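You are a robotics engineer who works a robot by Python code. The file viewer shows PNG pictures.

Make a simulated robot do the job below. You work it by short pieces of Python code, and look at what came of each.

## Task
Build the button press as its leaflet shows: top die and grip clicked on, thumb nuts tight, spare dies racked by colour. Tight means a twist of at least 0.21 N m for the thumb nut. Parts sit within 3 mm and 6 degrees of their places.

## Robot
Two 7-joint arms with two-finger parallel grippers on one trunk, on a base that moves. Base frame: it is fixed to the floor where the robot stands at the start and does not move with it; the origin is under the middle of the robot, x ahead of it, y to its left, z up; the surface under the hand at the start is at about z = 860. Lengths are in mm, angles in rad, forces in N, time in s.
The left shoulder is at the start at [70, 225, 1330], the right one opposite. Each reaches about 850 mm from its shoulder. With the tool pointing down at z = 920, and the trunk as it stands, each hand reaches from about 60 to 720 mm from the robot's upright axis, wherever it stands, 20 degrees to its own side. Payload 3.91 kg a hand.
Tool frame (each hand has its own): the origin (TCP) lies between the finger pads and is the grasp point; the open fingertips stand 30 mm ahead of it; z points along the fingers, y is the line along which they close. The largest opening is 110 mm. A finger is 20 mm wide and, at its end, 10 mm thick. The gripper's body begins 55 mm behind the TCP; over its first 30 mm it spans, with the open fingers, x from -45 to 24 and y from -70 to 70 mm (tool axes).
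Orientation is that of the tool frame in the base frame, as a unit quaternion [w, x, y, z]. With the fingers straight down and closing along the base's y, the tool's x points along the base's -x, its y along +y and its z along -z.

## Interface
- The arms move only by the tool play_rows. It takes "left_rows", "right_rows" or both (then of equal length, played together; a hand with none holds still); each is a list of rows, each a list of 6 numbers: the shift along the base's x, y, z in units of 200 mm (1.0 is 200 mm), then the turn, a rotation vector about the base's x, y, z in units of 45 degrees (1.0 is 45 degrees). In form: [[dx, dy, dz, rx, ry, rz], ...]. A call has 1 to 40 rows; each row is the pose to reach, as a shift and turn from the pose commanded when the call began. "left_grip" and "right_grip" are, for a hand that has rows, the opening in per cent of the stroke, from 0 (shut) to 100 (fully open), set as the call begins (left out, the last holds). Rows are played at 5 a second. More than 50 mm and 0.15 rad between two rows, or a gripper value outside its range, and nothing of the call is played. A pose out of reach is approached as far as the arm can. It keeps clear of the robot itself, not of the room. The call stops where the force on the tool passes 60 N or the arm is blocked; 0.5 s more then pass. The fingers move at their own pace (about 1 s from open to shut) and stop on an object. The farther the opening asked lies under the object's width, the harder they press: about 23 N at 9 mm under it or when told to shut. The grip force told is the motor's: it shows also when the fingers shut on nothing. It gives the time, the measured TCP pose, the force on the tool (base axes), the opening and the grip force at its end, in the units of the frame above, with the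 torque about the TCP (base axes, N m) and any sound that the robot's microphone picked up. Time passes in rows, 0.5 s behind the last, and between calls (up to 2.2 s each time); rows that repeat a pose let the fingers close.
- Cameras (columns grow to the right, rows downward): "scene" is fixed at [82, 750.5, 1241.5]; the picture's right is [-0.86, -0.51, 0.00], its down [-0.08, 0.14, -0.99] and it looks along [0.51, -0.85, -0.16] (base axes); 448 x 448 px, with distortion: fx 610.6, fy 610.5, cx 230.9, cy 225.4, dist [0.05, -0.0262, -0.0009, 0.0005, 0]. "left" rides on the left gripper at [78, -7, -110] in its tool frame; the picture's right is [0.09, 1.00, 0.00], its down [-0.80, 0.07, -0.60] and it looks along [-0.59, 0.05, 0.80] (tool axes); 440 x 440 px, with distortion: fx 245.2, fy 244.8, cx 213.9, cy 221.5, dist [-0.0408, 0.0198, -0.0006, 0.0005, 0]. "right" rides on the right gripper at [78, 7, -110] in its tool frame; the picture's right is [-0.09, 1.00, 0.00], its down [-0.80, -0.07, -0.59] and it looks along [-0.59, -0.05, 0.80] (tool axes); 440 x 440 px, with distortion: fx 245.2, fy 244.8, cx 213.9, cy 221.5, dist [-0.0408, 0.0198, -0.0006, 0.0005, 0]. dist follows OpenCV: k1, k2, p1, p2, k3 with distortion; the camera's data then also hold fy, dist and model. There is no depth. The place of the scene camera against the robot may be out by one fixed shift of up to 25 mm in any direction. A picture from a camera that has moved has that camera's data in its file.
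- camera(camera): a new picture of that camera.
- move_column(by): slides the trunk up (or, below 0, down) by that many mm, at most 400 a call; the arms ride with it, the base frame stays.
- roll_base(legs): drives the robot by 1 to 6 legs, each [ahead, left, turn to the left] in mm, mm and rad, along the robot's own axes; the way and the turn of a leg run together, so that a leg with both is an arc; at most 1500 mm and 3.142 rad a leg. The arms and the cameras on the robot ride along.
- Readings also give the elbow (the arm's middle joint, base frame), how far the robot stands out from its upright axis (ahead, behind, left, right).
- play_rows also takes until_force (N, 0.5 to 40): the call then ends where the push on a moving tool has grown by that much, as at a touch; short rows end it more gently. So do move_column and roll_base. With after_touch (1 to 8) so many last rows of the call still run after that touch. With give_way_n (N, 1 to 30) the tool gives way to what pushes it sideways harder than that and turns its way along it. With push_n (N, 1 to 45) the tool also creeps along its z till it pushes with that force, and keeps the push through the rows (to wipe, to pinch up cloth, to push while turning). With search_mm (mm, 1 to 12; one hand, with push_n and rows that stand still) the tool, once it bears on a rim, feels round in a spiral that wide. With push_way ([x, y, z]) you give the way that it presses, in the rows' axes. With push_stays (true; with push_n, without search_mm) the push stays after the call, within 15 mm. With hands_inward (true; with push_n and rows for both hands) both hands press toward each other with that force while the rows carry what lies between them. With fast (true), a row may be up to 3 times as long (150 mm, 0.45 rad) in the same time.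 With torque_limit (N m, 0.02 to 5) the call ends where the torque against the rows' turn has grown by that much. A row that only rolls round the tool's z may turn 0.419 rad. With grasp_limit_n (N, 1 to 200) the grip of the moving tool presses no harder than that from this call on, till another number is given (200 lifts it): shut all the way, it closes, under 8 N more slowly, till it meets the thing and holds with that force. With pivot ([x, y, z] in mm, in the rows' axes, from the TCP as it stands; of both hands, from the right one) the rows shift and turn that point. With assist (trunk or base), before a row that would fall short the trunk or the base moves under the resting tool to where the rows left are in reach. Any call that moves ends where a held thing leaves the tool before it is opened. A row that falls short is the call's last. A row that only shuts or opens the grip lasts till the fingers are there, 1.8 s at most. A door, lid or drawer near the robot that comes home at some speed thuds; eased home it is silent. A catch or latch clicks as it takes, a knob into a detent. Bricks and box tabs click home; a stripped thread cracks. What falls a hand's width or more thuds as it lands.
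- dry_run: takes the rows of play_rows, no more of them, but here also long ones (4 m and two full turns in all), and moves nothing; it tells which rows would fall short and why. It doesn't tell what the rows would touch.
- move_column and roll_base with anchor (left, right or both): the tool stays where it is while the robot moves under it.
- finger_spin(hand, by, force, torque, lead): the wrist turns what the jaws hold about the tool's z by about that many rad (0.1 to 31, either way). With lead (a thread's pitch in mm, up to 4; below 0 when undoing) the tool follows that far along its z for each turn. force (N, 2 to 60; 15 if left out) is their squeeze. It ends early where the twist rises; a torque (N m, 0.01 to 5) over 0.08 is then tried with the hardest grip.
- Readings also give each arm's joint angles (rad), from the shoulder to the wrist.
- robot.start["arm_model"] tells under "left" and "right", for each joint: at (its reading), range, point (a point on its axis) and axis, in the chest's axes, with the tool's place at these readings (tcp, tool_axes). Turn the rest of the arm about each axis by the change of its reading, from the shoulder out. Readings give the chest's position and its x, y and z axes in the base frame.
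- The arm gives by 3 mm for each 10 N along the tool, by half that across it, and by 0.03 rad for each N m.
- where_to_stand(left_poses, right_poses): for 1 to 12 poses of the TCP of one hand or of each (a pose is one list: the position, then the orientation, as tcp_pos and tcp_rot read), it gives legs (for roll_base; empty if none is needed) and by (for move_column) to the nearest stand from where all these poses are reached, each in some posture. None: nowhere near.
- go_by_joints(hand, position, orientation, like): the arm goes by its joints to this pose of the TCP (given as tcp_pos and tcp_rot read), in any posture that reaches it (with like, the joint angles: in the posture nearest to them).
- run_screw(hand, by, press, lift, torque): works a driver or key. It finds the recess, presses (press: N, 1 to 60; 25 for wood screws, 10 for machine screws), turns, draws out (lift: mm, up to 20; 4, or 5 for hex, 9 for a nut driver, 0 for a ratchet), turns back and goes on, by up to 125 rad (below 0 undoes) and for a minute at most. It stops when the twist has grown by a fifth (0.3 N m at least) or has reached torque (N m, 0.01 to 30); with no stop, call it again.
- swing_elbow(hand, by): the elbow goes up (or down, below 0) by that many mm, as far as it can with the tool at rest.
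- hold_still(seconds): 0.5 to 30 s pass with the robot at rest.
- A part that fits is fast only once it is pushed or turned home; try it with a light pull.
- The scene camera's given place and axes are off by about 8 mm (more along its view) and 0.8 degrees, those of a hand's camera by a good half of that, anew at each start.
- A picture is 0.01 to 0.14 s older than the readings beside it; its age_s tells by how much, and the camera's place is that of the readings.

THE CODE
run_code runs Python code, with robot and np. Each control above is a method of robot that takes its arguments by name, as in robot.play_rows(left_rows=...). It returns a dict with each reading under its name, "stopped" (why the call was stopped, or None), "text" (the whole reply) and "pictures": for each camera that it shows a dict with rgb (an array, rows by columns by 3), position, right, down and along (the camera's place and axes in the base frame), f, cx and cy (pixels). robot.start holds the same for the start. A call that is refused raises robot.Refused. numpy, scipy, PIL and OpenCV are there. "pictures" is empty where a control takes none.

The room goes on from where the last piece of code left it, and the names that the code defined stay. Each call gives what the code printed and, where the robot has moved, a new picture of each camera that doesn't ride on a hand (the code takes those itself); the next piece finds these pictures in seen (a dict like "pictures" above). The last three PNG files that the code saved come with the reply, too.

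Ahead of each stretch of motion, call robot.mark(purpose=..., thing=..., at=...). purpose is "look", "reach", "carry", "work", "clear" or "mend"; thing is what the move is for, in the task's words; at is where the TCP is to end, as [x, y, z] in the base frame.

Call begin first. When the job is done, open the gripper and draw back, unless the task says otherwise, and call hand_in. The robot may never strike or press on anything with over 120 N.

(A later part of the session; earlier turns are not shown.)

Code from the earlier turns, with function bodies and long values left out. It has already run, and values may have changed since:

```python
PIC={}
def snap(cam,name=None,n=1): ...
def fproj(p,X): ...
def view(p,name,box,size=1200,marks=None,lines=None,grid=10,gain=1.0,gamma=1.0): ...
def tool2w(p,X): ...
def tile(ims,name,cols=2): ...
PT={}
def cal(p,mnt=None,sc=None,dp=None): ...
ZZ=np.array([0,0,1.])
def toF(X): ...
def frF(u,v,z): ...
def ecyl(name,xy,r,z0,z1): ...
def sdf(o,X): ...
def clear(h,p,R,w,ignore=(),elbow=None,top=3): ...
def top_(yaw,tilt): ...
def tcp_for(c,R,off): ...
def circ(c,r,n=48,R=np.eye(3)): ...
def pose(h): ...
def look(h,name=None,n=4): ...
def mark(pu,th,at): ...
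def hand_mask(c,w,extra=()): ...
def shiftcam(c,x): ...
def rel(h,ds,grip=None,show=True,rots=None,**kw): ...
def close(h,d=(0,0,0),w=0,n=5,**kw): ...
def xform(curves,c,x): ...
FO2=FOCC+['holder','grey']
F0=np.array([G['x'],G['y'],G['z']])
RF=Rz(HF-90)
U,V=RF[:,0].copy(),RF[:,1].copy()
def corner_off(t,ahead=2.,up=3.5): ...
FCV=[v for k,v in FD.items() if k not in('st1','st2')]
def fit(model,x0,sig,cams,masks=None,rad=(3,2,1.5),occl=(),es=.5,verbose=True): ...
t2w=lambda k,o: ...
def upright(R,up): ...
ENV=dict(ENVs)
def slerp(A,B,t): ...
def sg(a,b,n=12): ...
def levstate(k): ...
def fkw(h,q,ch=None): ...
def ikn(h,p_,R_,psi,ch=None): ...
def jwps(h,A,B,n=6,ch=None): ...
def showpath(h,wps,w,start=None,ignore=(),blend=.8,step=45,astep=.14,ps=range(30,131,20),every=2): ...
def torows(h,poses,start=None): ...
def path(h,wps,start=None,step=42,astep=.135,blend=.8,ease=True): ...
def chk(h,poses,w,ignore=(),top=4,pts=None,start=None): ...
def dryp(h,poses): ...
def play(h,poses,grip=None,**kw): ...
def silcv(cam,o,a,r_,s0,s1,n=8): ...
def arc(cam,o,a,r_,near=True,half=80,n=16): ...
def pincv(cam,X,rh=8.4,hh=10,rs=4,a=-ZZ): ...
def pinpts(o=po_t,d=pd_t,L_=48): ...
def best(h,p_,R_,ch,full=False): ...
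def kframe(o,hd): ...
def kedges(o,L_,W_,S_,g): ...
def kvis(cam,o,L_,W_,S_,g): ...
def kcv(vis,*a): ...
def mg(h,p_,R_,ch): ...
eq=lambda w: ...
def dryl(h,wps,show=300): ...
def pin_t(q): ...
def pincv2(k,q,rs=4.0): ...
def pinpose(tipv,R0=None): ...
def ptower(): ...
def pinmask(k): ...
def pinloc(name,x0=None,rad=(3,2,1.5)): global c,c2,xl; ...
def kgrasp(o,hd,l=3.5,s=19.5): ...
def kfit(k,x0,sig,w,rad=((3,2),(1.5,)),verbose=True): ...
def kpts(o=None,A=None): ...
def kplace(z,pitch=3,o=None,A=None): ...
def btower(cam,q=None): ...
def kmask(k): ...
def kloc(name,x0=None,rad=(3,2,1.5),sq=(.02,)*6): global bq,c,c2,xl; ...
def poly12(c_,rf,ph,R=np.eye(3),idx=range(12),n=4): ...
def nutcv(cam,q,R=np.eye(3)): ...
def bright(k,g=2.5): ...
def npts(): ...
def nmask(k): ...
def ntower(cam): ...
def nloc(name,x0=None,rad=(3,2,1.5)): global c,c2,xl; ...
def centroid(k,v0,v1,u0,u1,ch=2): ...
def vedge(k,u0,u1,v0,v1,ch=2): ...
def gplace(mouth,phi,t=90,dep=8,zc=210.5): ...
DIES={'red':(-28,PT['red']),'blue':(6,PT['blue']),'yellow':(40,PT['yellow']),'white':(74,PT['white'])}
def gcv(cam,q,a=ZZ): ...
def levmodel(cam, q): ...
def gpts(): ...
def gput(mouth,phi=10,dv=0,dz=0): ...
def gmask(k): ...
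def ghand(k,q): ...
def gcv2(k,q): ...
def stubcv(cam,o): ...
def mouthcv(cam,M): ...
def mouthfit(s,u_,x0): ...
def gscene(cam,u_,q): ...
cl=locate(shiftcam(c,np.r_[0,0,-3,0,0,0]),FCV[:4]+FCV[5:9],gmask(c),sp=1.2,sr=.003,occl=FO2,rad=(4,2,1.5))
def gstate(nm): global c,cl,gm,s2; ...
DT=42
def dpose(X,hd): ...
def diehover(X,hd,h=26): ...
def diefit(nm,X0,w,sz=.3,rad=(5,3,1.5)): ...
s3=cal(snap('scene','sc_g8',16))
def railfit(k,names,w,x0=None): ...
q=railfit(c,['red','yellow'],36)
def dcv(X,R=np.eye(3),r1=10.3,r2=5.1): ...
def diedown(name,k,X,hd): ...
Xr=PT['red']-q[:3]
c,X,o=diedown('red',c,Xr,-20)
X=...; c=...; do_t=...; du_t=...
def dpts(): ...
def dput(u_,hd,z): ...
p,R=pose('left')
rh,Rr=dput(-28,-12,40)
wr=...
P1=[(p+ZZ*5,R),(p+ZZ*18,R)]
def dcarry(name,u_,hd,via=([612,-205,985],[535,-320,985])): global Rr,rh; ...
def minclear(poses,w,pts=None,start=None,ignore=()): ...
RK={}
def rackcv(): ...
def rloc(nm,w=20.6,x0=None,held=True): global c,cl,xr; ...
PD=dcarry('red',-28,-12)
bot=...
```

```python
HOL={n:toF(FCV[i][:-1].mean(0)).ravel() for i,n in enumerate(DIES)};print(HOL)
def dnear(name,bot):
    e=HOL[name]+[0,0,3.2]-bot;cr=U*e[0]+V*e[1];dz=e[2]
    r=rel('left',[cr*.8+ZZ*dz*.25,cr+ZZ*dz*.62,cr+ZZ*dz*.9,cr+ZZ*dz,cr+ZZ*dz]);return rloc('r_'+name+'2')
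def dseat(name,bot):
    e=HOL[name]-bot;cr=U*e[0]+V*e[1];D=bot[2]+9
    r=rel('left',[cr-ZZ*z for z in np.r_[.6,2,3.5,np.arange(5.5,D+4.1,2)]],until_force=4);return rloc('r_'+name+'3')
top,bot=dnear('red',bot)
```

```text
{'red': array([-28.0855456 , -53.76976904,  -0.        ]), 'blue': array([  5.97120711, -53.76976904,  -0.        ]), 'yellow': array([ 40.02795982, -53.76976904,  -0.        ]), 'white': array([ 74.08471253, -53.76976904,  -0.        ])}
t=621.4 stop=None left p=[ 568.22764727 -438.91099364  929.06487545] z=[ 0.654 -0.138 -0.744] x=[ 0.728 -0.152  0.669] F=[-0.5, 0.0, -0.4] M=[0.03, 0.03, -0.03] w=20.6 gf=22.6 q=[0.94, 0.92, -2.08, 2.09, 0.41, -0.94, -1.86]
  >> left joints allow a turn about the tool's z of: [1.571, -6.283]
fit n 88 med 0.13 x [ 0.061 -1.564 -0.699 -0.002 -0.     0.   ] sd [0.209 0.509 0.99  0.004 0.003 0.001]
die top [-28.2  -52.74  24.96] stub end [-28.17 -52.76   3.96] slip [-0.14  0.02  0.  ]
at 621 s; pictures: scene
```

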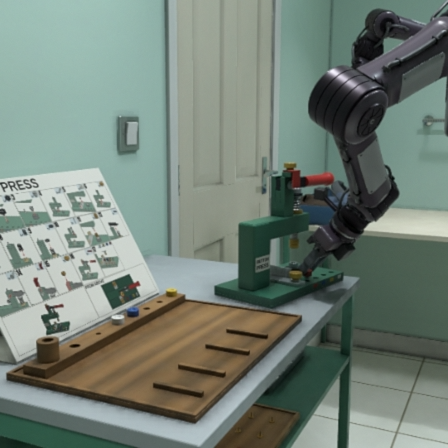

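```python
top,bot=dseat('red',bot)
view(c,'a.png',(110,130,330,260),1000,grid=20,gamma=.7,lines=[fproj(cl,z) for z in rackcv()])
```

```text
t=623.9 stop=stopped in row 9 (left hand): the force on the tool changed by as much as was asked; the commanded pose now lies on the row's line, as far along as the tool got left p=[ 567.66120214 -439.9222062   916.53226038] z=[ 0.656 -0.139 -0.742] x=[ 0.727 -0.151  0.67 ] F=[0.3, -1.0, 1.2] M=[-0.07, -0.04, -0.04] w=20.6 gf=22.6 q=[0.92, 0.9, -2.09, 2.06, 0.45, -0.92, -1.87]
  >> left joints allow a turn about the tool's z of: [1.571, -6.283]
  >> stopped in row 9 (left hand): the force on the tool changed by as much as was asked; the commanded pose now lies on the row's line, as far along as the tool got
fit n 93 med 0.16 x [-0.226 -0.357 -0.112 -0.003 -0.001 -0.001] sd [0.186 0.455 0.907 0.004 0.003 0.001]
die top [-28.25 -53.69  13.26] stub end [-28.17 -53.63  -7.74] slip [-0.1   0.    0.01]
at 624 s; pictures: scene, a.png
```

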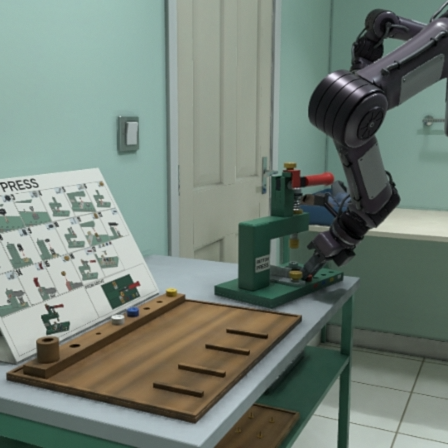

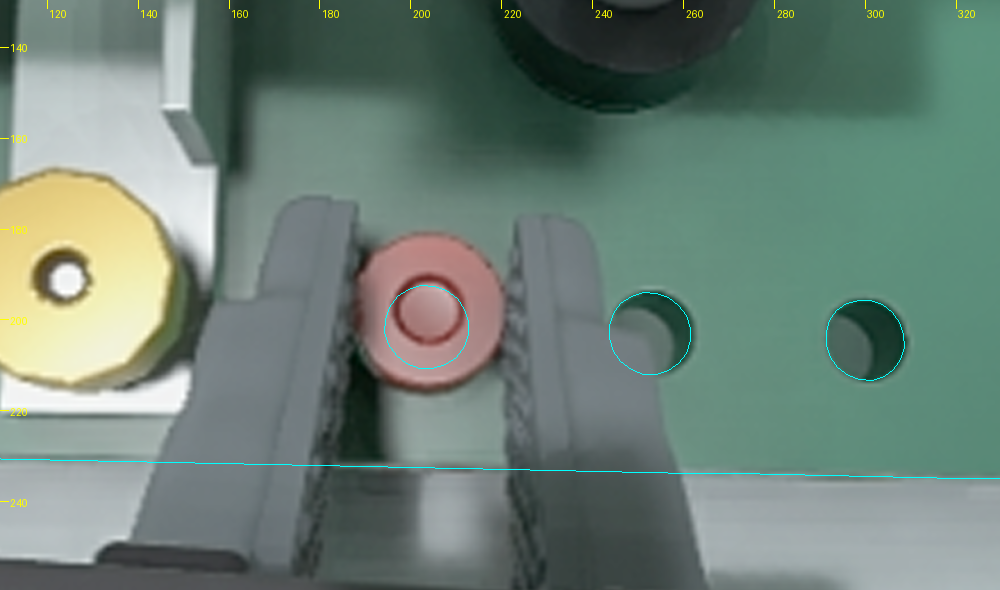

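```python
def drelease(name):
    p,R=pose('left');mark('clear',name+' spare die',p+ZZ*30)
    r=rel('left',[ZZ*.2]*4,grip=27.5)
    k=look('left','r_'+name+'4',6);q=fit(lambda q:xform(rackcv(),k,q),xr,[2]*3+[.004]*3,[k],[hand_mask(k,27.5,[tool2w(k,dpts())])],occl=FO2,rad=(3,2,1.5),verbose=False);k2=shiftcam(k,q)
    X=fit(lambda q:dcv(q),frF(*HOL[name][:2],12.4),[1.5,1.5,.3],[k2],[hand_mask(k,27.5)],rad=(3,2,1.5),verbose=False);print(name,'rests at',toF(X).round(2))
    RK[name]=frF(*toF(X).ravel()[:2],12.4);ecyl('r_'+name,RK[name],11,F0[2],F0[2]+12.4);return r
def dfetch(name,hd,via=([535,-320,985],[612,-205,985])):
    p,R=pose('left');dh,R_=diehover(PT[name],hd)
    w=[(p+ZZ*42-V*6,R),(p+ZZ*60-V*32-U*14,R),(via[0],slerp(R,R_,.25)),(via[1],slerp(R,R_,.6)),(dh+ZZ*30+[-8,-6,0],R_)]
    P1=[(p+ZZ*5,R),(p+ZZ*17,R)]
    return P1+path('left',w,start=P1[-1],blend=.7)+[(dh+ZZ*12,R_),(dh,R_)],dh
def dpick(name,hd,others):
    global c,do_t,du_t
    c=look('left','d_'+name+'1',8);q=railfit(c,[name]+others,32,np.r_[1,0,-1.3,0,0,0])
    c,X,o=diedown(name,c,PT[name]-q[:3],hd);e=corner_off(DT,1,7)-o
    if abs(o[1])<2.5 and np.linalg.norm(e)<3.5:
        r=close('left',c['R'][:,1]*o[1],0,5)
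        c,X=diefit('d_'+name+'3',X,21,.3,(3,2,1.5));do_t=c['R'].T@(X-c['tcp']);du_t=c['R'].T@ZZ;print('held at',do_t.round(2));ENV.pop(name,None)
        view(c,'a.png',(130,120,280,250),800,grid=20,gamma=.8,lines=[fproj(c,z) for z in dcv(X)]);return 19<r['left_gripper_width']<22.5
    return False
r=drelease('red')
PD,dh=dfetch('blue',-15)
if r['left_gripper_width']>25 and minclear(PD[2:],32,None,PD[1])>8 and dryp('left',PD):
    mark('reach','blue spare die',dh-ZZ*26);r=play('left',PD,grip=32)
    ok=dpick('blue',-15,['white']);print(ok)
```

```text
t=625.0 stop=None left p=[ 566.62877078 -439.45117669  917.22259832] z=[ 0.655 -0.139 -0.743] x=[ 0.728 -0.151  0.669] F=[0.2, 0.8, -0.3] M=[-0.01, 0.03, 0.0] w=27.3 gf=0.1 q=[0.92, 0.9, -2.09, 2.06, 0.45, -0.92, -1.87]
  >> left joints allow a turn about the tool's z of: [1.571, -6.283]
red rests at [-27.98 -53.55  12.45]
least clearance (7.1, 'finger', 'nutF', [565.0, -439.0, 940.0])
at 625 s; pictures: scene
```

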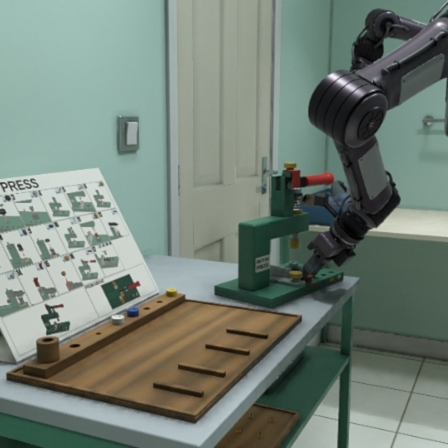

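```python
if dryp('left',PD):
    mark('reach','blue spare die',dh-ZZ*26);r=play('left',PD,grip=32)
    ok=dpick('blue',-15,['white']);print(ok)
```

```text
every row is in reach
t=629.6 stop=None left p=[739.14516631 -52.95747103 939.83741685] z=[ 0.647 -0.169 -0.743] x=[ 0.717 -0.196  0.669] F=[0.1, -0.6, 1.4] M=[0.04, 0.03, 0.0] w=32.5 gf=0.1 q=[1.19, 1.17, -1.92, 1.17, -0.12, 0.27, -1.7]
  >> left joints allow a turn about the tool's z of: [1.571, -6.283]
fit n 62 med 0.16 x [ 0.9    1.067 -1.347  0.     0.     0.    10.495  5.134] sd [0.405 0.242 2.299 0.003 0.003 0.003 0.171 0.165]
t=630.9 stop=None left p=[739.24079116 -54.58614003 918.42018976] z=[ 0.645 -0.171 -0.745] x=[ 0.719 -0.195  0.667] F=[-0.1, 0.6, -0.2] M=[-0.01, -0.01, 0.0] w=30.5 gf=0.1 q=[1.13, 1.12, -1.92, 1.1, -0.07, 0.28, -1.69]
  >> left joints allow a turn about the tool's z of: [1.571, -6.283]
fit n 62 med 0.16 x [752.345 -56.728 894.994] sd [0.153 0.124 0.476]
in tool [-6.25 -0.87 26.21] want [-4.57  0.   25.47]
t=632.5 stop=None left p=[739.96440927 -54.33249225 918.47983701] z=[ 0.643 -0.172 -0.746] x=[ 0.72  -0.196  0.666] F=[0.4, -0.2, 0.1] M=[0.01, 0.01, -0.02] w=20.2 gf=23.4 q=[1.13, 1.12, -1.92, 1.1, -0.08, 0.29, -1.69]
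  >> left joints allow a turn about the tool's z of: [1.571, -6.283]
fit n 42 med 0.2 x [752.088 -57.664 895.052] sd [0.152 0.182 0.297]
held at [-6.51 -0.08 25.45]
True
at 633 s; pictures: scene, a.png
```

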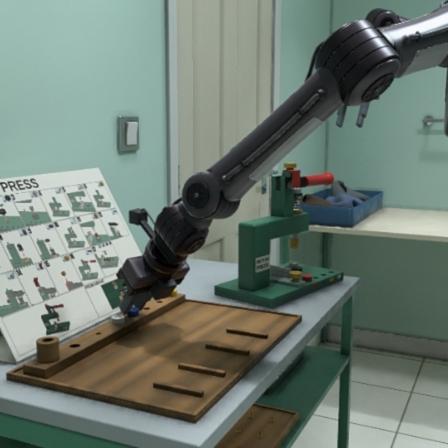

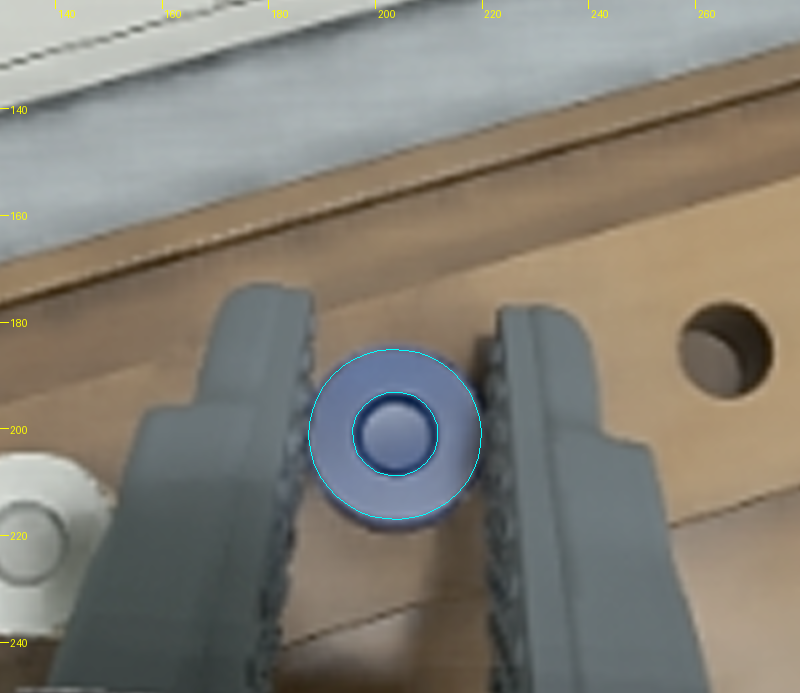

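```python
def dgo(name,hd):
    global top,bot
    u_=HOL[name][0];PD=dcarry(name,u_,hd);pl=(rh-ZZ*27.6,Rr)
    print('at seat',clear('left',*pl,27.5,('base','table'),top=3))
    if minclear(PD[2:],22,dpts(),PD[1])>8 and dryp('left',PD+[pl]):
        mark('carry',name+' spare die',pl[0]);r=play('left',PD)
        top,bot=rloc('r_'+name+'1',x0=np.r_[0,-1,-1,0,0,0])
        view(c,'a.png',(60,40,380,280),1200,grid=20,gamma=.7,lines=[fproj(cl,z) for z in rackcv()]);return True
dgo('blue',-57)
```

```text
at seat [(7.1, 'finger', 'holder'), (7.1, 'finger', 'r_red'), (14.8, 'finger', 'grey')]
least clearance (12.3, 'body', 'arm', [569.0, -467.0, 945.0])
every row is in reach
t=637.3 stop=None left p=[ 568.30819461 -467.98976187  943.61167913] z=[ 0.365 -0.559 -0.745] x=[ 0.41  -0.622  0.667] F=[0.5, -0.3, 0.2] M=[0.04, 0.0, 0.01] w=20.2 gf=23.1 q=[1.13, 1.03, -2.01, 2.05, -0.14, -0.28, -2.09]
  >> left joints allow a turn about the tool's z of: [1.047, -5.236]
fit n 49 med 0.12 x [ 0.619 -0.255 -0.48  -0.    -0.001 -0.001] sd [0.404 0.792 1.437 0.004 0.004 0.003]
die top [  7.66 -53.92  38.07] stub end [  7.77 -53.94  17.07] slip [ 0.1  -0.01  0.01]
at 637 s; pictures: scene, a.png
```

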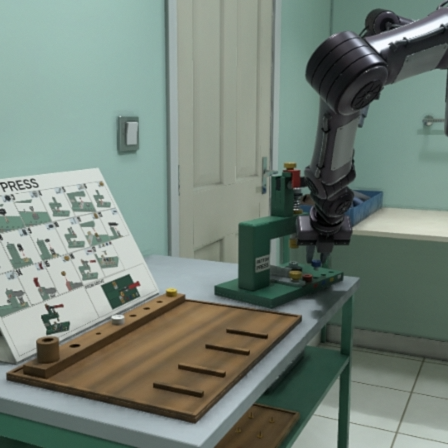

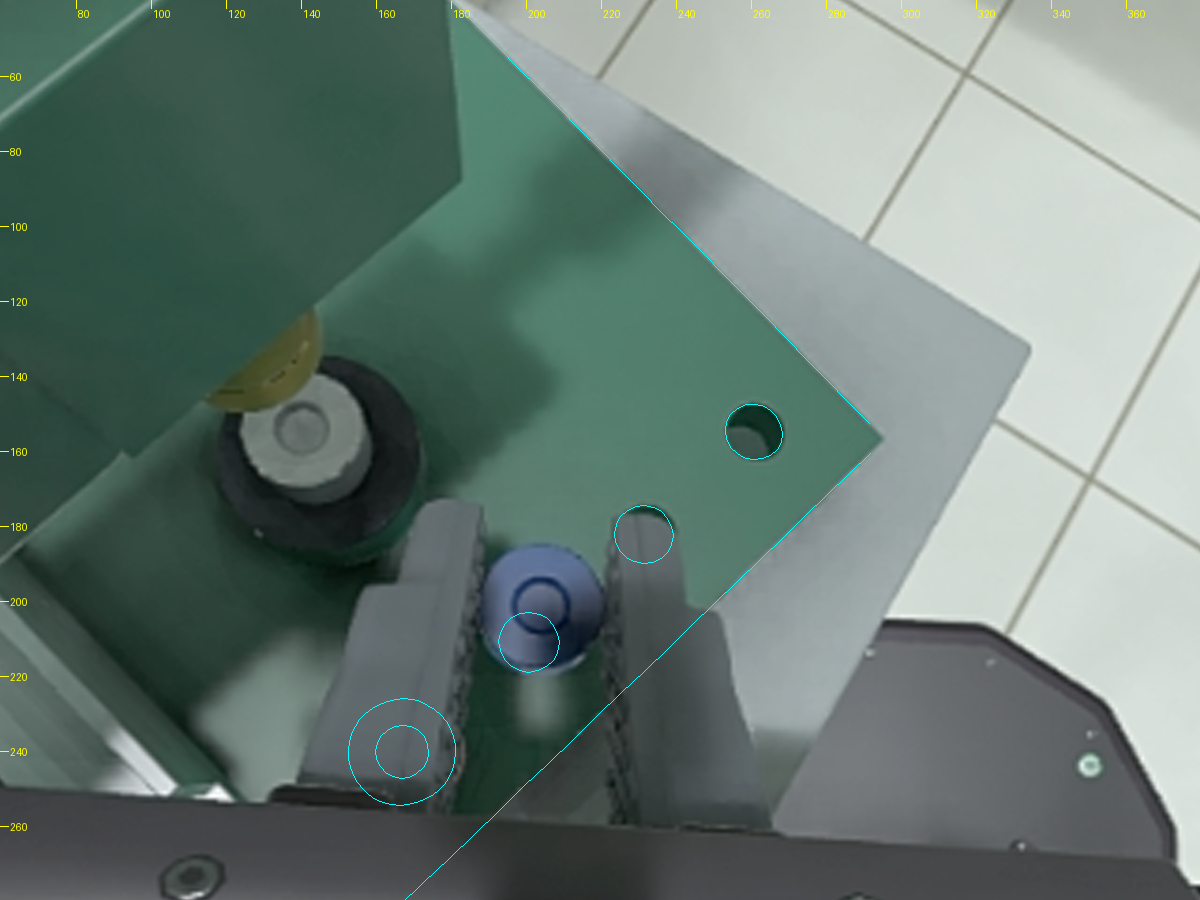

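```python
RK0=dict(RK);RK.clear();ks=[]
for nm in('r_red1','r_red2','r_red3'):
    k=cal(PIC[nm]);q=fit(lambda q:xform(rackcv(),k,q),np.zeros(6),[2]*3+[.004]*3,[k],[hand_mask(k,20.6,[tool2w(k,dpts())])],occl=FO2,rad=(4,2,1.5),verbose=False);ks.append(shiftcam(k,q))
RK.update(RK0)
GD=fit(lambda q:dcv(frF(*q)),[0,0,28.4],[1,1,.5],ks,None,rad=(3,2,1.5))
def rackcv():
    cv=[FCV[i] for i,n in enumerate(DIES) if n not in RK]+[sg((-100,-75,0),(92,-75,0),70),FCV[7],FCV[11],FCV[14],dcv(frF(*GD))[1],arc(frF(30,-100,0),frF(*GD),ZZ,10.3,True,80,16)]
    for n,X in RK.items(): cv+=dcv(X)
    return cv
top,bot=rloc('r_blue1b')
view(c,'a.png',(60,40,380,280),1200,grid=20,gamma=.7,lines=[fproj(cl,z) for z in rackcv()])
```

```text
fit n 185 med 0.48 x [-0.781  0.405 29.441] sd [0.134 0.263 0.431]
fit n 121 med 0.19 x [ 0.82   0.506  1.193  0.001  0.002 -0.001] sd [0.168 0.215 0.388 0.001 0.002 0.002]
die top [  6.86 -53.91  39.72] stub end [  6.96 -53.98  18.72] slip [ 0.1  -0.    0.01]
at 637 s; pictures: a.png
```

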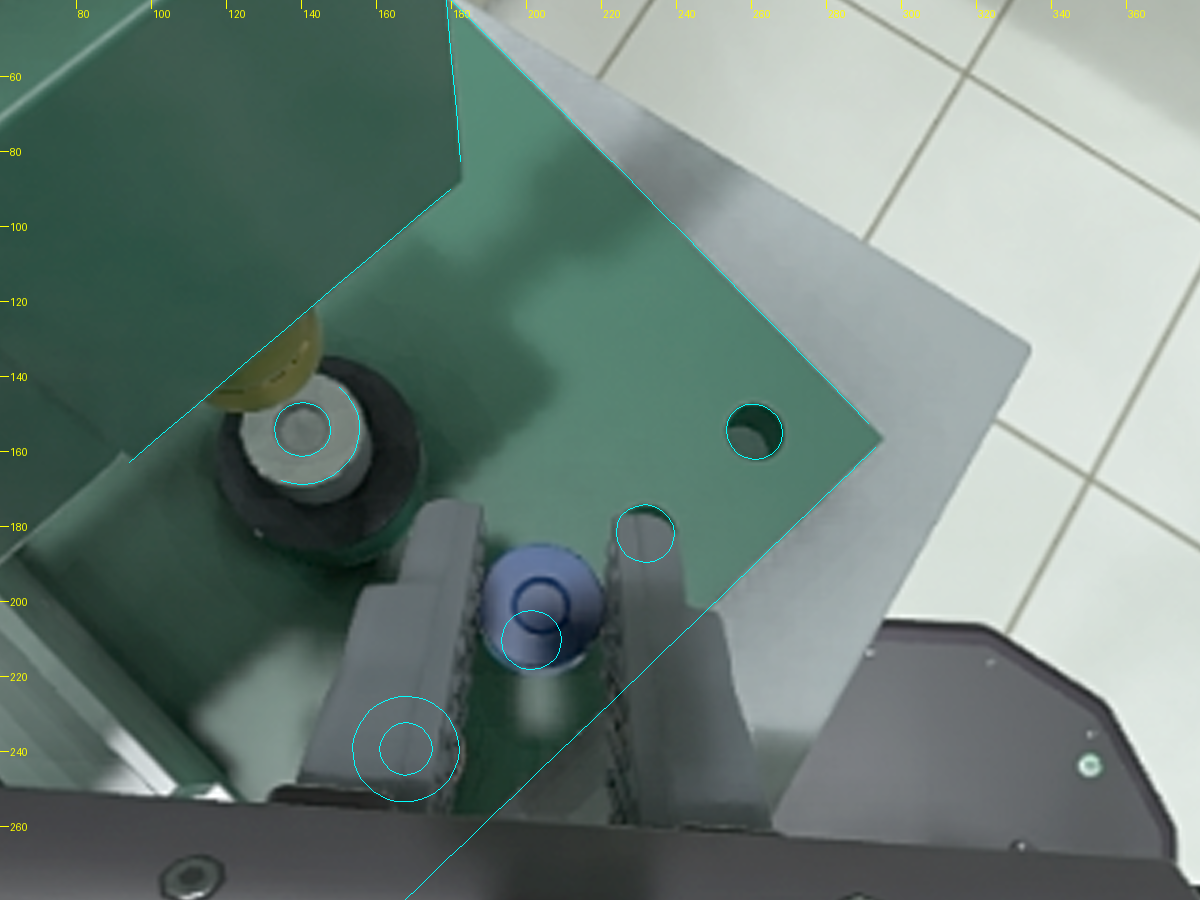

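```python
top,bot=dnear('blue',bot)
if np.linalg.norm((HOL['blue']-bot)[:2])<1.6 and 1.5<bot[2]<7:
    top,bot=dseat('blue',bot)
view(c,'a.png',(100,100,320,280),1000,grid=20,gamma=.7,lines=[fproj(cl,z) for z in rackcv()])
```

```text
t=638.3 stop=None left p=[ 568.69973203 -465.04425496  930.18640127] z=[ 0.365 -0.557 -0.745] x=[ 0.409 -0.623  0.667] F=[0.2, 0.4, -0.1] M=[-0.01, -0.01, -0.05] w=20.2 gf=22.7 q=[1.1, 1.0, -2.02, 2.0, -0.11, -0.26, -2.12]
  >> left joints allow a turn about the tool's z of: [1.047, -5.411]
fit n 127 med 0.15 x [-0.595 -1.316 -0.91  -0.001  0.003 -0.001] sd [0.151 0.2   0.314 0.002 0.002 0.002]
die top [  5.17 -54.58  24.66] stub end [  5.25 -54.67   3.66] slip [ 0.06 -0.06 -0.  ]
t=640.8 stop=stopped in row 9 (left hand): the force on the tool changed by as much as was asked; the commanded pose now lies on the row's line, as far along as the tool got left p=[ 569.44370275 -466.78598358  918.06988988] z=[ 0.365 -0.558 -0.745] x=[ 0.41  -0.622  0.667] F=[0.5, 0.1, -1.0] M=[0.01, 0.04, 0.02] w=20.2 gf=23.0 q=[1.1, 0.98, -2.05, 1.97, -0.08, -0.26, -2.11]
  >> left joints allow a turn about the tool's z of: [1.047, -5.411]
  >> stopped in row 9 (left hand): the force on the tool changed by as much as was asked; the commanded pose now lies on the row's line, as far along as the tool got
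fit n 129 med 0.23 x [-0.105 -0.546  0.269  0.     0.002 -0.001] sd [0.154 0.179 0.281 0.002 0.002 0.002]
die top [  6.35 -53.29  13.54] stub end [  6.44 -53.4   -7.46] slip [ 0.03 -0.07  0.  ]
at 641 s; pictures: scene, a.png
```

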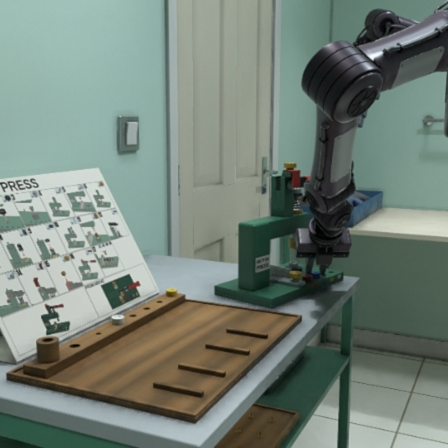

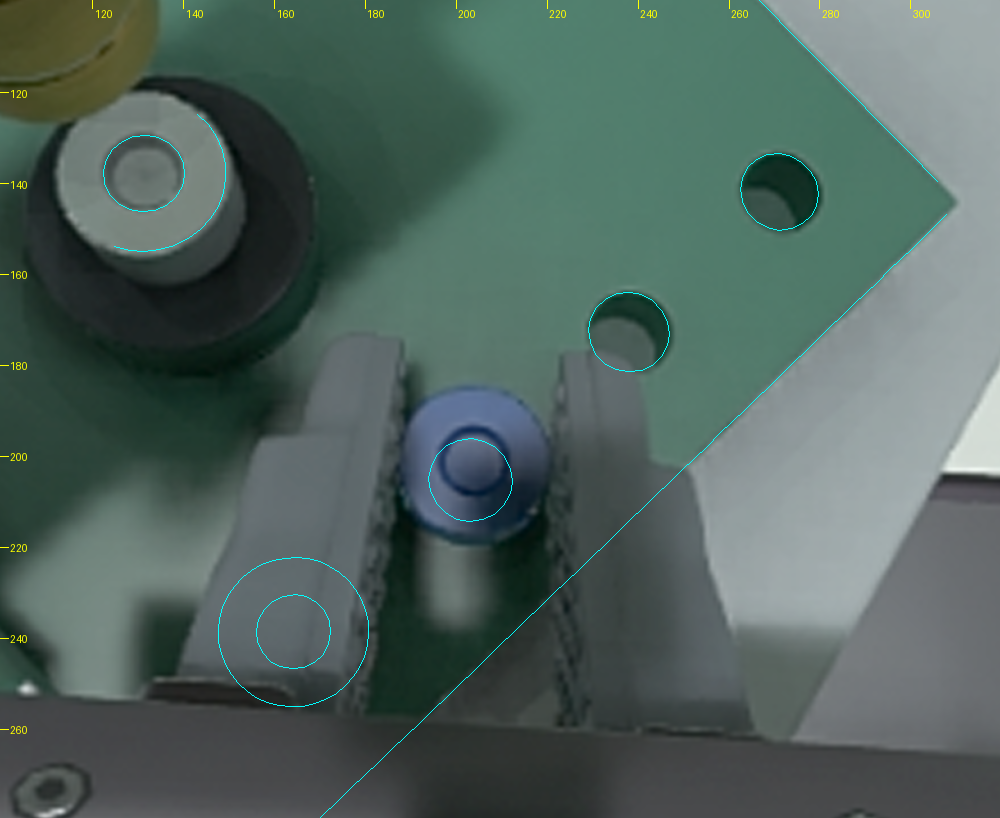

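```python
def dpick(name,hd,others):
    global c,do_t,du_t
    c=look('left','d_'+name+'1',8)
    if others: q=railfit(c,[name]+others,32,np.r_[1,0,-1.3,0,0,0]);X=PT[name]-q[:3]
    else: X=fit(lambda q:dcv(q),PT[name]+[-.8,0,1.4],[3,3,.2],[c],[hand_mask(c,32)],rad=(5,3,1.5))
    c,X,o=diedown(name,c,X,hd);e=corner_off(DT,1,7)-o
    if abs(o[1])<2.5 and np.linalg.norm(e)<3.5:
        r=close('left',c['R'][:,1]*o[1],0,5)
        c,X=diefit('d_'+name+'3',X,21,.3,(3,2,1.5));do_t=c['R'].T@(X-c['tcp']);du_t=c['R'].T@ZZ;print('held at',do_t.round(2));ENV.pop(name,None)
        view(c,'a.png',(130,120,280,250),800,grid=20,gamma=.8,lines=[fproj(c,z) for z in dcv(X)]);return 19<r['left_gripper_width']<22.5
    return False
r=drelease('blue')
PD,dh=dfetch('yellow',-28,via=([535,-320,985],[615,-205,985]))
if r['left_gripper_width']>25 and minclear(PD[2:],32,None,PD[1])>6 and dryp('left',PD):
    mark('reach','yellow spare die',dh-ZZ*26);r=play('left',PD,grip=32)
    ok=dpick('yellow',-28,[]);print(ok)
```

```text
t=642.0 stop=None left p=[ 569.46186733 -466.49409678  918.36104562] z=[ 0.365 -0.558 -0.746] x=[ 0.41  -0.623  0.666] F=[1.4, -1.3, -0.6] M=[0.0, 0.02, 0.0] w=27.2 gf=0.1 q=[1.1, 0.98, -2.05, 1.97, -0.08, -0.26, -2.11]
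  >> left joints allow a turn about the tool's z of: [1.047, -5.411]
blue rests at [  6.06 -53.21  12.45]
least clearance (13.9, 'body', 'arm', [568.0, -466.0, 941.0])
every row is in reach
t=646.5 stop=None left p=[ 754.45192496 -188.40248445  941.95576979] z=[ 0.592 -0.315 -0.742] x=[ 0.653 -0.351  0.671] F=[-0.1, -0.3, 0.7] M=[-0.04, 0.04, -0.02] w=32.4 gf=0.0 q=[1.22, 1.1, -1.9, 1.38, -0.19, 0.16, -1.81]
  >> left joints allow a turn about the tool's z of: [1.396, -6.283]
fit n 62 med 0.36 x [ 766.585 -194.514  894.915] sd [0.157 0.164 0.199]
t=647.9 stop=None left p=[ 755.36870153 -188.41893877  915.00654318] z=[ 0.59  -0.318 -0.742] x=[ 0.654 -0.35   0.67 ] F=[-0.3, -0.1, 0.2] M=[0.0, 0.01, 0.01] w=30.5 gf=0.0 q=[1.15, 1.04, -1.9, 1.3, -0.14, 0.18, -1.81]
  >> left joints allow a turn about the tool's z of: [1.396, -6.283]
fit n 62 med 0.18 x [ 767.289 -194.609  895.184] sd [0.145 0.134 0.475]
in tool [-3.7  -0.27 23.25] want [-4.57  0.   25.47]
t=649.7 stop=None left p=[ 755.59680944 -188.7404729   915.09914021] z=[ 0.589 -0.319 -0.742] x=[ 0.654 -0.35   0.67 ] F=[-0.5, 1.5, -0.8] M=[0.01, 0.01, -0.01] w=20.4 gf=23.1 q=[1.16, 1.04, -1.9, 1.3, -0.14, 0.18, -1.81]
  >> left joints allow a turn about the tool's z of: [1.396, -6.283]
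fit n 43 med 0.16 x [ 767.135 -194.907  895.252] sd [0.151 0.17  0.297]
held at [-3.96 -0.12 23.03]
True
at 650 s; pictures: scene, a.png
```

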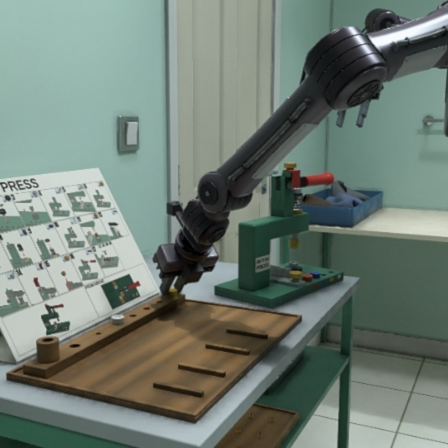

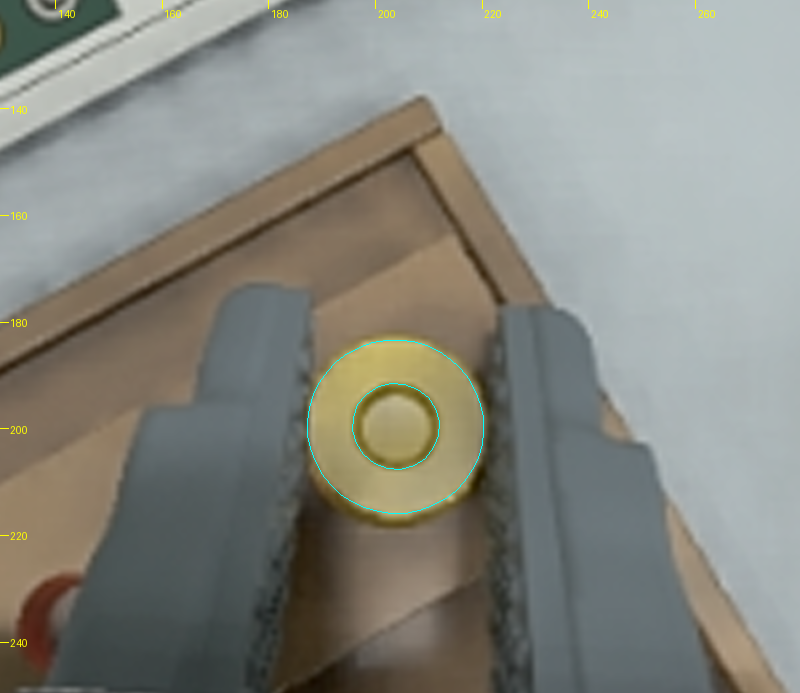

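```python
ims=[]
for nm in('d_yellow1','d_yellow3','d_blue1'):
    k=cal(PIC[nm]);u_=fproj(k,(PT['red']-ZZ*12)[None])[0];ims.append(view(k,None,(u_[0]-40,u_[1]-40,u_[0]+40,u_[1]+40),620,grid=20,gamma=.8))
tile(ims,'a.png',3)
```

```text
at 650 s; pictures: a.png
```

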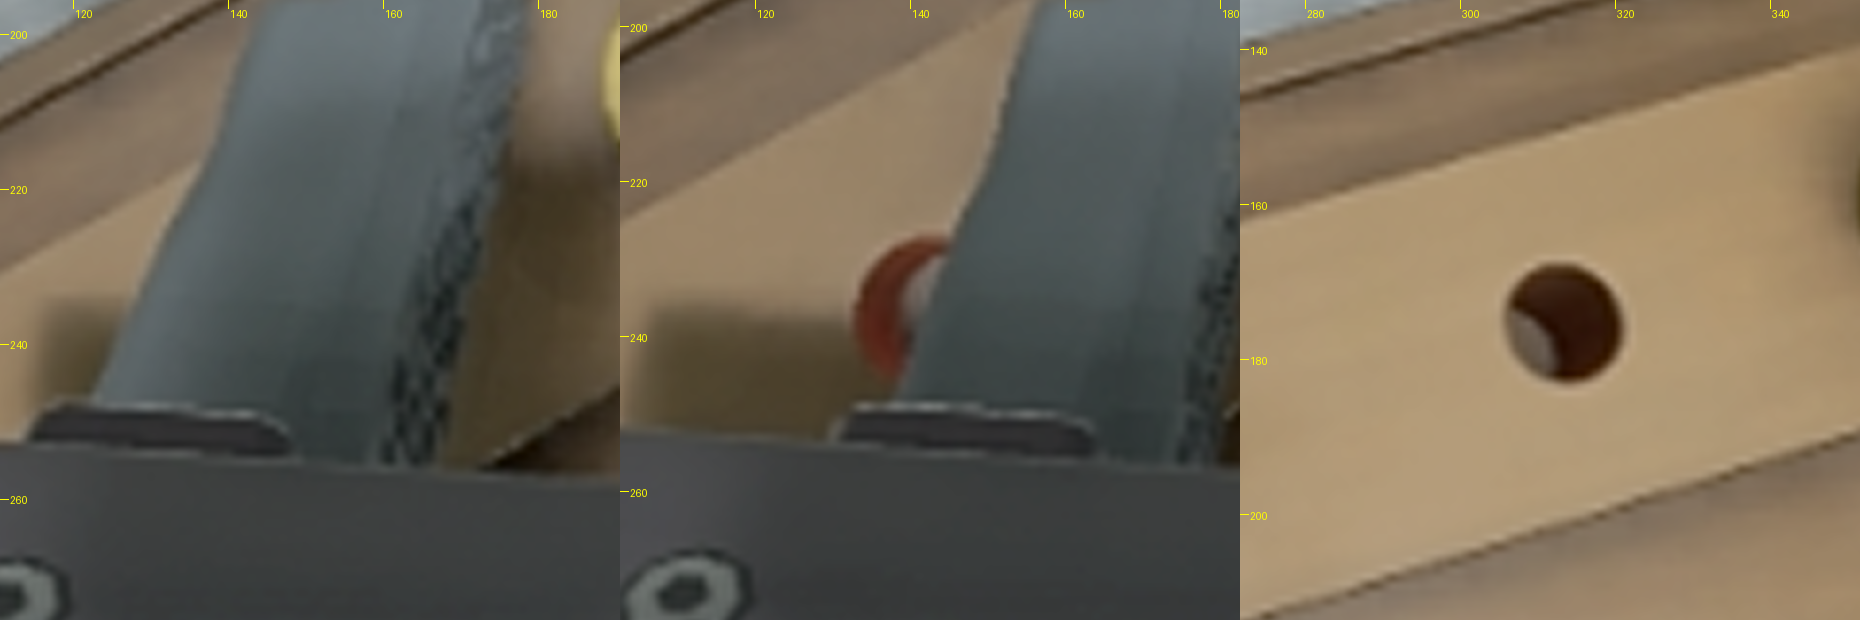

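```python
def dfull(name,hd):
    global top,bot
    if not dgo(name,hd): return False
    if np.linalg.norm((HOL[name]-bot)[:2])>4 or not 13<bot[2]<24: return False
    top,bot=dnear(name,bot);ok=False
    if np.linalg.norm((HOL[name]-bot)[:2])<1.6 and 1.2<bot[2]<7:
        top,bot=dseat(name,bot);ok=top[2]<15
    view(c,'a.png',(80,60,340,280),1100,grid=20,gamma=.7,lines=[fproj(cl,z) for z in rackcv()]);return ok
print(dfull('yellow',-58))
```

```text
at seat [(4.8, 'finger', 'r_blue'), (16.8, 'body', 'arm'), (22.3, 'finger', 'holder')]
least clearance (11.5, 'body', 'arm', [564.0, -500.0, 941.0])
every row is in reach
t=654.3 stop=None left p=[ 563.01081054 -500.6294688   942.5991356 ] z=[ 0.352 -0.567 -0.745] x=[ 0.4   -0.628  0.667] F=[0.4, 0.0, -1.6] M=[0.0, 0.0, 0.0] w=20.4 gf=23.1 q=[1.13, 0.93, -2.02, 2.05, -0.13, -0.35, -2.05]
  >> left joints allow a turn about the tool's z of: [1.047, -5.411]
fit n 91 med 0.1 x [ 0.052  0.069 -0.094 -0.001  0.     0.   ] sd [0.189 0.164 0.387 0.001 0.002 0.002]
die top [ 40.77 -54.32  41.28] stub end [ 40.79 -54.43  20.28] slip [-0.09 -0.03  0.02]
t=655.4 stop=None left p=[ 563.5265868  -499.63177644  925.36609462] z=[ 0.353 -0.566 -0.745] x=[ 0.4   -0.628  0.667] F=[-0.1, -0.4, -0.9] M=[0.03, 0.04, 0.0] w=20.4 gf=23.1 q=[1.1, 0.91, -2.04, 2.0, -0.09, -0.33, -2.08]
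  >> left joints allow a turn about the tool's z of: [1.047, -5.411]
fit n 92 med 0.13 x [-1.049  1.208 -0.09  -0.002  0.    -0.002] sd [0.182 0.143 0.367 0.001 0.003 0.002]
die top [ 38.98 -54.89  24.09] stub end [ 39.   -54.98   3.09] slip [-0.06 -0.04  0.03]
t=656.7 stop=stopped in row 4 (left hand): the force on the tool changed by as much as was asked; the commanded pose now lies on the row's line, as far along as the tool got left p=[ 564.29566923 -501.51627815  923.72196255] z=[ 0.352 -0.567 -0.745] x=[ 0.4   -0.628  0.667] F=[-0.4, -0.2, -0.8] M=[-0.03, 0.0, 0.0] w=20.4 gf=22.7 q=[1.1, 0.9, -2.03, 1.99, -0.09, -0.33, -2.08]
  >> left joints allow a turn about the tool's z of: [1.047, -6.109]
  >> stopped in row 4 (left hand): the force on the tool changed by as much as was asked; the commanded pose now lies on the row's line, as far along as the tool got
fit n 98 med 0.13 x [ 0.079  1.067  0.787 -0.002  0.    -0.001] sd [0.152 0.136 0.293 0.001 0.002 0.002]
die top [ 40.52 -53.07  22.86] stub end [ 40.54 -53.19   1.86] slip [-0.07 -0.07  0.02]
False
at 657 s; pictures: scene, a.png
```

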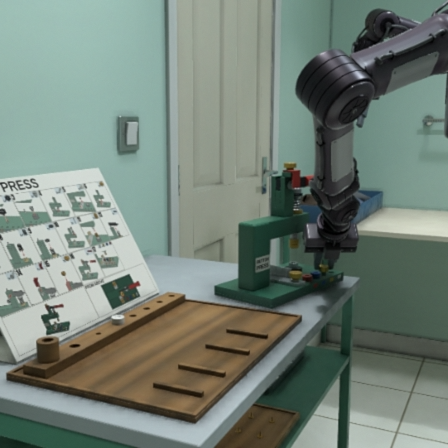

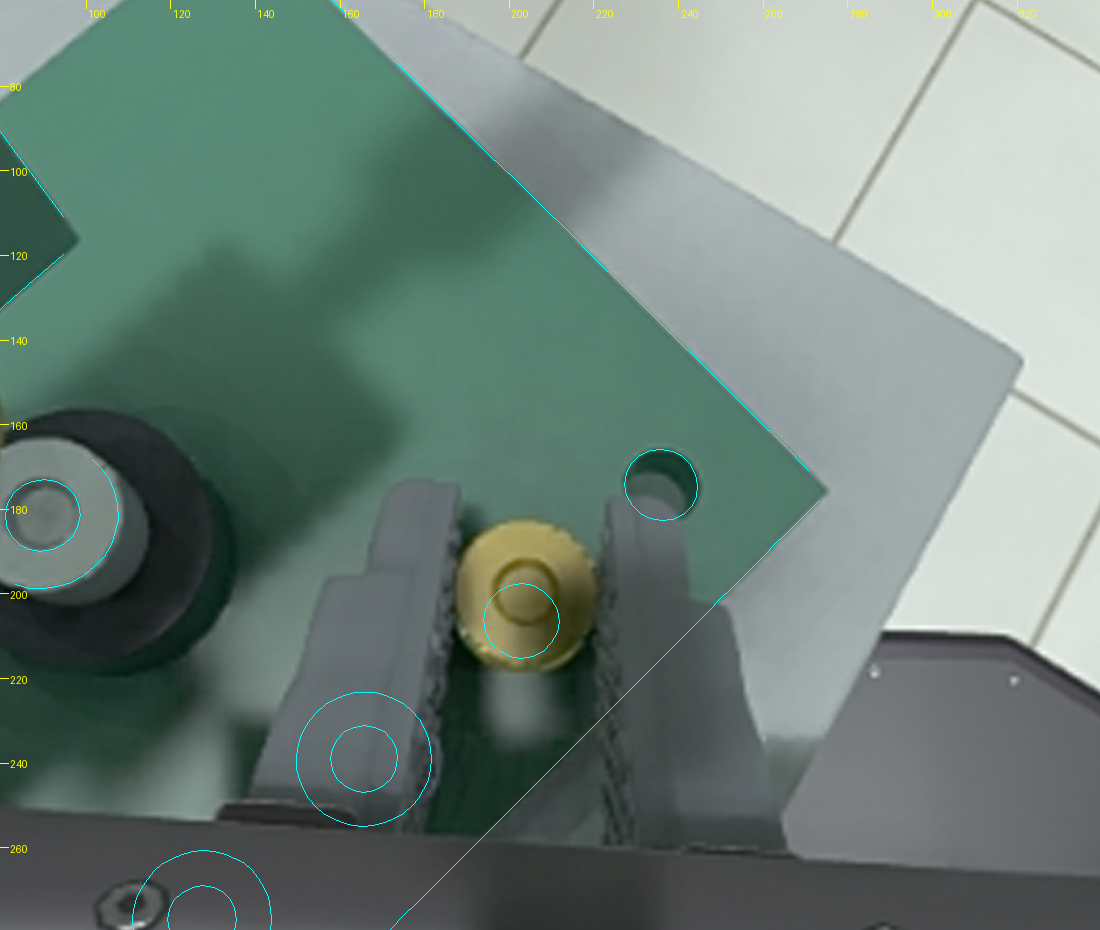

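```python
mark('mend','yellow spare die',rh-ZZ*27.6)
cr=-U*.65-V*.75
r=rel('left',[cr+ZZ*.5,cr+ZZ*.3]+[cr-ZZ*z for z in(1,2.5,4.5,6.5,8.5,10.5,12.5,14)],until_force=4);top,bot=rloc('r_yellow3b')
```

```text
t=659.1 stop=stopped in row 9 (left hand): the force on the tool changed by as much as was asked; the commanded pose now lies on the row's line, as far along as the tool got left p=[ 563.98157775 -499.6544517   915.34597887] z=[ 0.353 -0.568 -0.743] x=[ 0.399 -0.627  0.669] F=[0.4, -0.5, -0.2] M=[-0.01, -0.03, -0.01] w=20.4 gf=23.3 q=[1.08, 0.9, -2.04, 1.97, -0.08, -0.32, -2.09]
  >> left joints allow a turn about the tool's z of: [1.047, -6.283]
  >> stopped in row 9 (left hand): the force on the tool changed by as much as was asked; the commanded pose now lies on the row's line, as far along as the tool got
fit n 99 med 0.17 x [ 0.028 -0.011  0.7   -0.     0.002 -0.   ] sd [0.144 0.135 0.259 0.001 0.002 0.002]
die top [ 39.57 -53.09  14.51] stub end [ 39.59 -53.2   -6.49] slip [-0.06 -0.15  0.02]
at 659 s; pictures: scene
```

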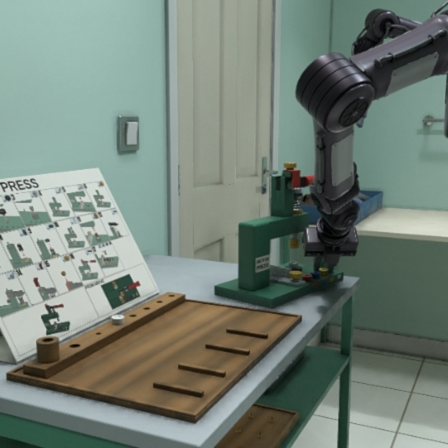

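```python
r=drelease('yellow')
PD,dh=dfetch('white',-10,via=([535,-330,985],[615,-190,985]))
if r['left_gripper_width']>25 and minclear(PD[2:],32,None,PD[1])>6 and dryp('left',PD):
    mark('reach','white spare die',dh-ZZ*26);r=play('left',PD,grip=32)
    ok=dpick('white',-10,[]);print(ok)
```

```text
t=660.2 stop=None left p=[ 563.51298525 -499.81481939  915.83385736] z=[ 0.353 -0.567 -0.744] x=[ 0.399 -0.628  0.668] F=[0.1, -0.4, -0.7] M=[0.03, 0.0, 0.04] w=27.5 gf=0.1 q=[1.08, 0.9, -2.03, 1.97, -0.08, -0.32, -2.09]
  >> left joints allow a turn about the tool's z of: [1.047, -6.283]
yellow rests at [ 39.73 -53.85  12.5 ]
least clearance (13.8, 'body', 'arm', [562.0, -499.0, 939.0])
every row is in reach
t=665.2 stop=None left p=[734.98699025  -9.03986779 942.04162031] z=[ 0.66  -0.112 -0.743] x=[ 0.731 -0.135  0.669] F=[-0.5, -0.6, 0.2] M=[0.04, 0.01, -0.01] w=31.3 gf=0.1 q=[1.15, 1.18, -1.88, 1.08, -0.13, 0.3, -1.67]
  >> left joints allow a turn about the tool's z of: [1.571, -6.283]
fit n 62 med 0.49 x [746.437 -11.722 894.918] sd [0.172 0.175 0.199]
t=666.7 stop=None left p=[733.06227477  -9.70204951 915.98127366] z=[ 0.656 -0.122 -0.745] x=[ 0.734 -0.125  0.667] F=[0.6, -0.1, 0.0] M=[0.02, -0.02, 0.01] w=30.4 gf=0.0 q=[1.08, 1.12, -1.87, 0.99, -0.07, 0.33, -1.64]
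  >> left joints allow a turn about the tool's z of: [1.745, -6.283]
fit n 62 med 0.35 x [746.038 -11.993 895.283] sd [0.164 0.134 0.481]
in tool [-3.83 -0.27 23.93] want [-4.57  0.   25.47]
t=668.7 stop=None left p=[733.12317764  -9.30148963 915.93677568] z=[ 0.66  -0.118 -0.742] x=[ 0.73  -0.128  0.671] F=[-0.5, 1.1, 0.8] M=[0.0, 0.0, 0.01] w=20.1 gf=23.0 q=[1.08, 1.12, -1.87, 0.99, -0.06, 0.33, -1.64]
  >> left joints allow a turn about the tool's z of: [1.745, -6.283]
fit n 42 med 0.33 x [745.941 -11.467 895.361] sd [0.159 0.188 0.298]
held at [-4.04 -0.12 23.79]
True
at 669 s; pictures: scene, a.png
```

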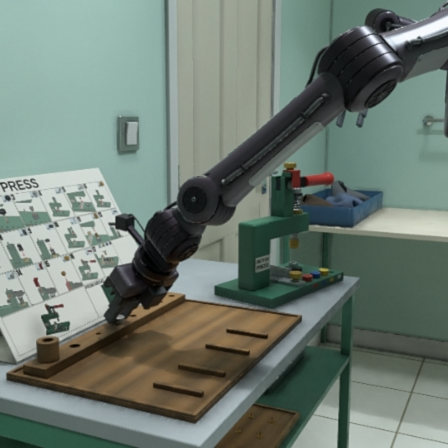

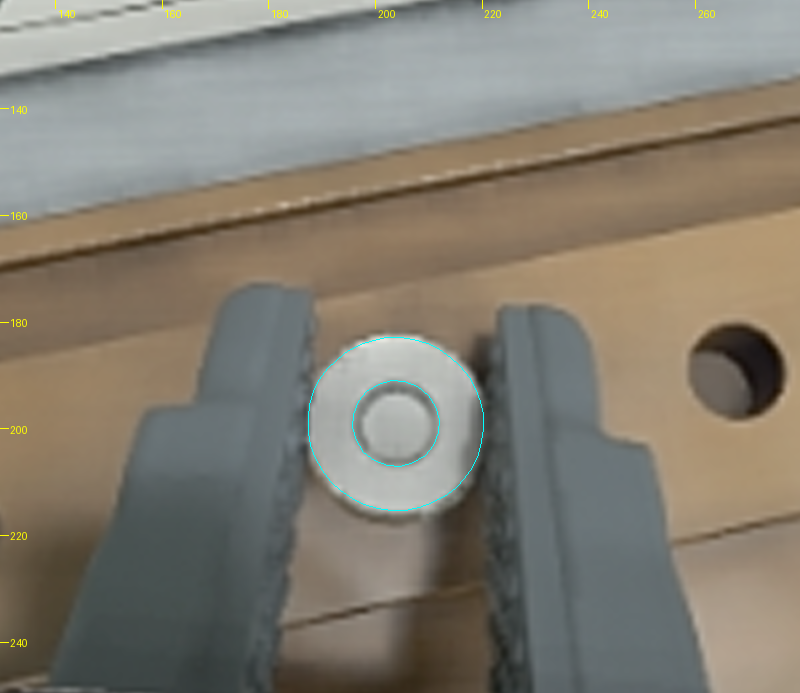

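```python
ray_=do_t-np.array([78,-7,-110]);do_t=do_t+ray_/np.linalg.norm(ray_)*1.0
def dnear(name,bot,g=.55):
    e=HOL[name]+[0,0,2.8]-bot;cr=(U*e[0]+V*e[1])*g;dz=e[2]
    r=rel('left',[cr*.8+ZZ*dz*.25,cr+ZZ*dz*.62,cr+ZZ*dz*.9,cr+ZZ*dz,cr+ZZ*dz]);return rloc('r_'+name+'2')
def dseat(name,bot,g=.65):
    e=HOL[name]-bot;cr=(U*e[0]+V*e[1])*g;D=bot[2]+9
    r=rel('left',[cr-ZZ*z for z in np.r_[.6,2,3.5,np.arange(5.5,D+4.1,2)]],until_force=4);return rloc('r_'+name+'3')
print(dfull('white',-58))
```

```text
at seat [(5.7, 'finger', 'r_yellow'), (16.4, 'body', 'arm'), (26.4, 'finger', 'r_blue')]
least clearance (12.0, 'body', 'arm', [558.0, -533.0, 943.0])
every row is in reach
t=673.7 stop=None left p=[ 556.48111984 -533.67283786  943.4051657 ] z=[ 0.355 -0.568 -0.742] x=[ 0.399 -0.626  0.67 ] F=[-0.3, 0.0, -0.4] M=[-0.02, -0.01, 0.02] w=20.1 gf=23.3 q=[1.09, 0.85, -1.99, 2.05, -0.14, -0.43, -2.03]
  >> left joints allow a turn about the tool's z of: [1.222, -6.109]
fit n 72 med 0.25 x [-0.232  0.439  0.316 -0.002  0.001 -0.   ] sd [0.237 0.245 0.414 0.002 0.003 0.003]
die top [ 74.58 -55.16  41.16] stub end [ 74.63 -55.24  20.16] slip [-0.06 -0.13  0.01]
t=674.8 stop=None left p=[ 558.28435816 -534.22061646  925.25645397] z=[ 0.356 -0.568 -0.742] x=[ 0.399 -0.626  0.67 ] F=[0.2, -0.2, -0.6] M=[0.0, 0.0, -0.02] w=20.1 gf=22.9 q=[1.07, 0.82, -2.02, 1.99, -0.09, -0.41, -2.05]
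  >> left joints allow a turn about the tool's z of: [1.222, -6.283]
fit n 64 med 0.25 x [ 0.307  1.365  1.484 -0.003  0.001  0.   ] sd [0.227 0.252 0.351 0.003 0.003 0.003]
die top [ 73.99 -52.79  23.65] stub end [ 74.05 -52.85   2.65] slip [-0.08 -0.16  0.02]
t=676.9 stop=stopped in row 8 (left hand): the force on the tool changed by as much as was asked; the commanded pose now lies on the row's line, as far along as the tool got left p=[ 557.1494033  -533.59300134  916.2497911 ] z=[ 0.354 -0.568 -0.743] x=[ 0.4   -0.626  0.669] F=[0.2, 1.5, -1.1] M=[0.01, 0.0, 0.01] w=20.1 gf=23.1 q=[1.05, 0.81, -2.02, 1.96, -0.07, -0.4, -2.07]
  >> left joints allow a turn about the tool's z of: [1.222, -6.283]
  >> stopped in row 8 (left hand): the force on the tool changed by as much as was asked; the commanded pose now lies on the row's line, as far along as the tool got
fit n 59 med 0.23 x [ 0.781  0.879  1.359 -0.004  0.001 -0.   ] sd [0.236 0.293 0.388 0.004 0.004 0.003]
die top [ 73.96 -54.23  14.32] stub end [ 74.05 -54.33  -6.68] slip [-0.02 -0.13  0.03]
True
at 677 s; pictures: scene, a.png
```

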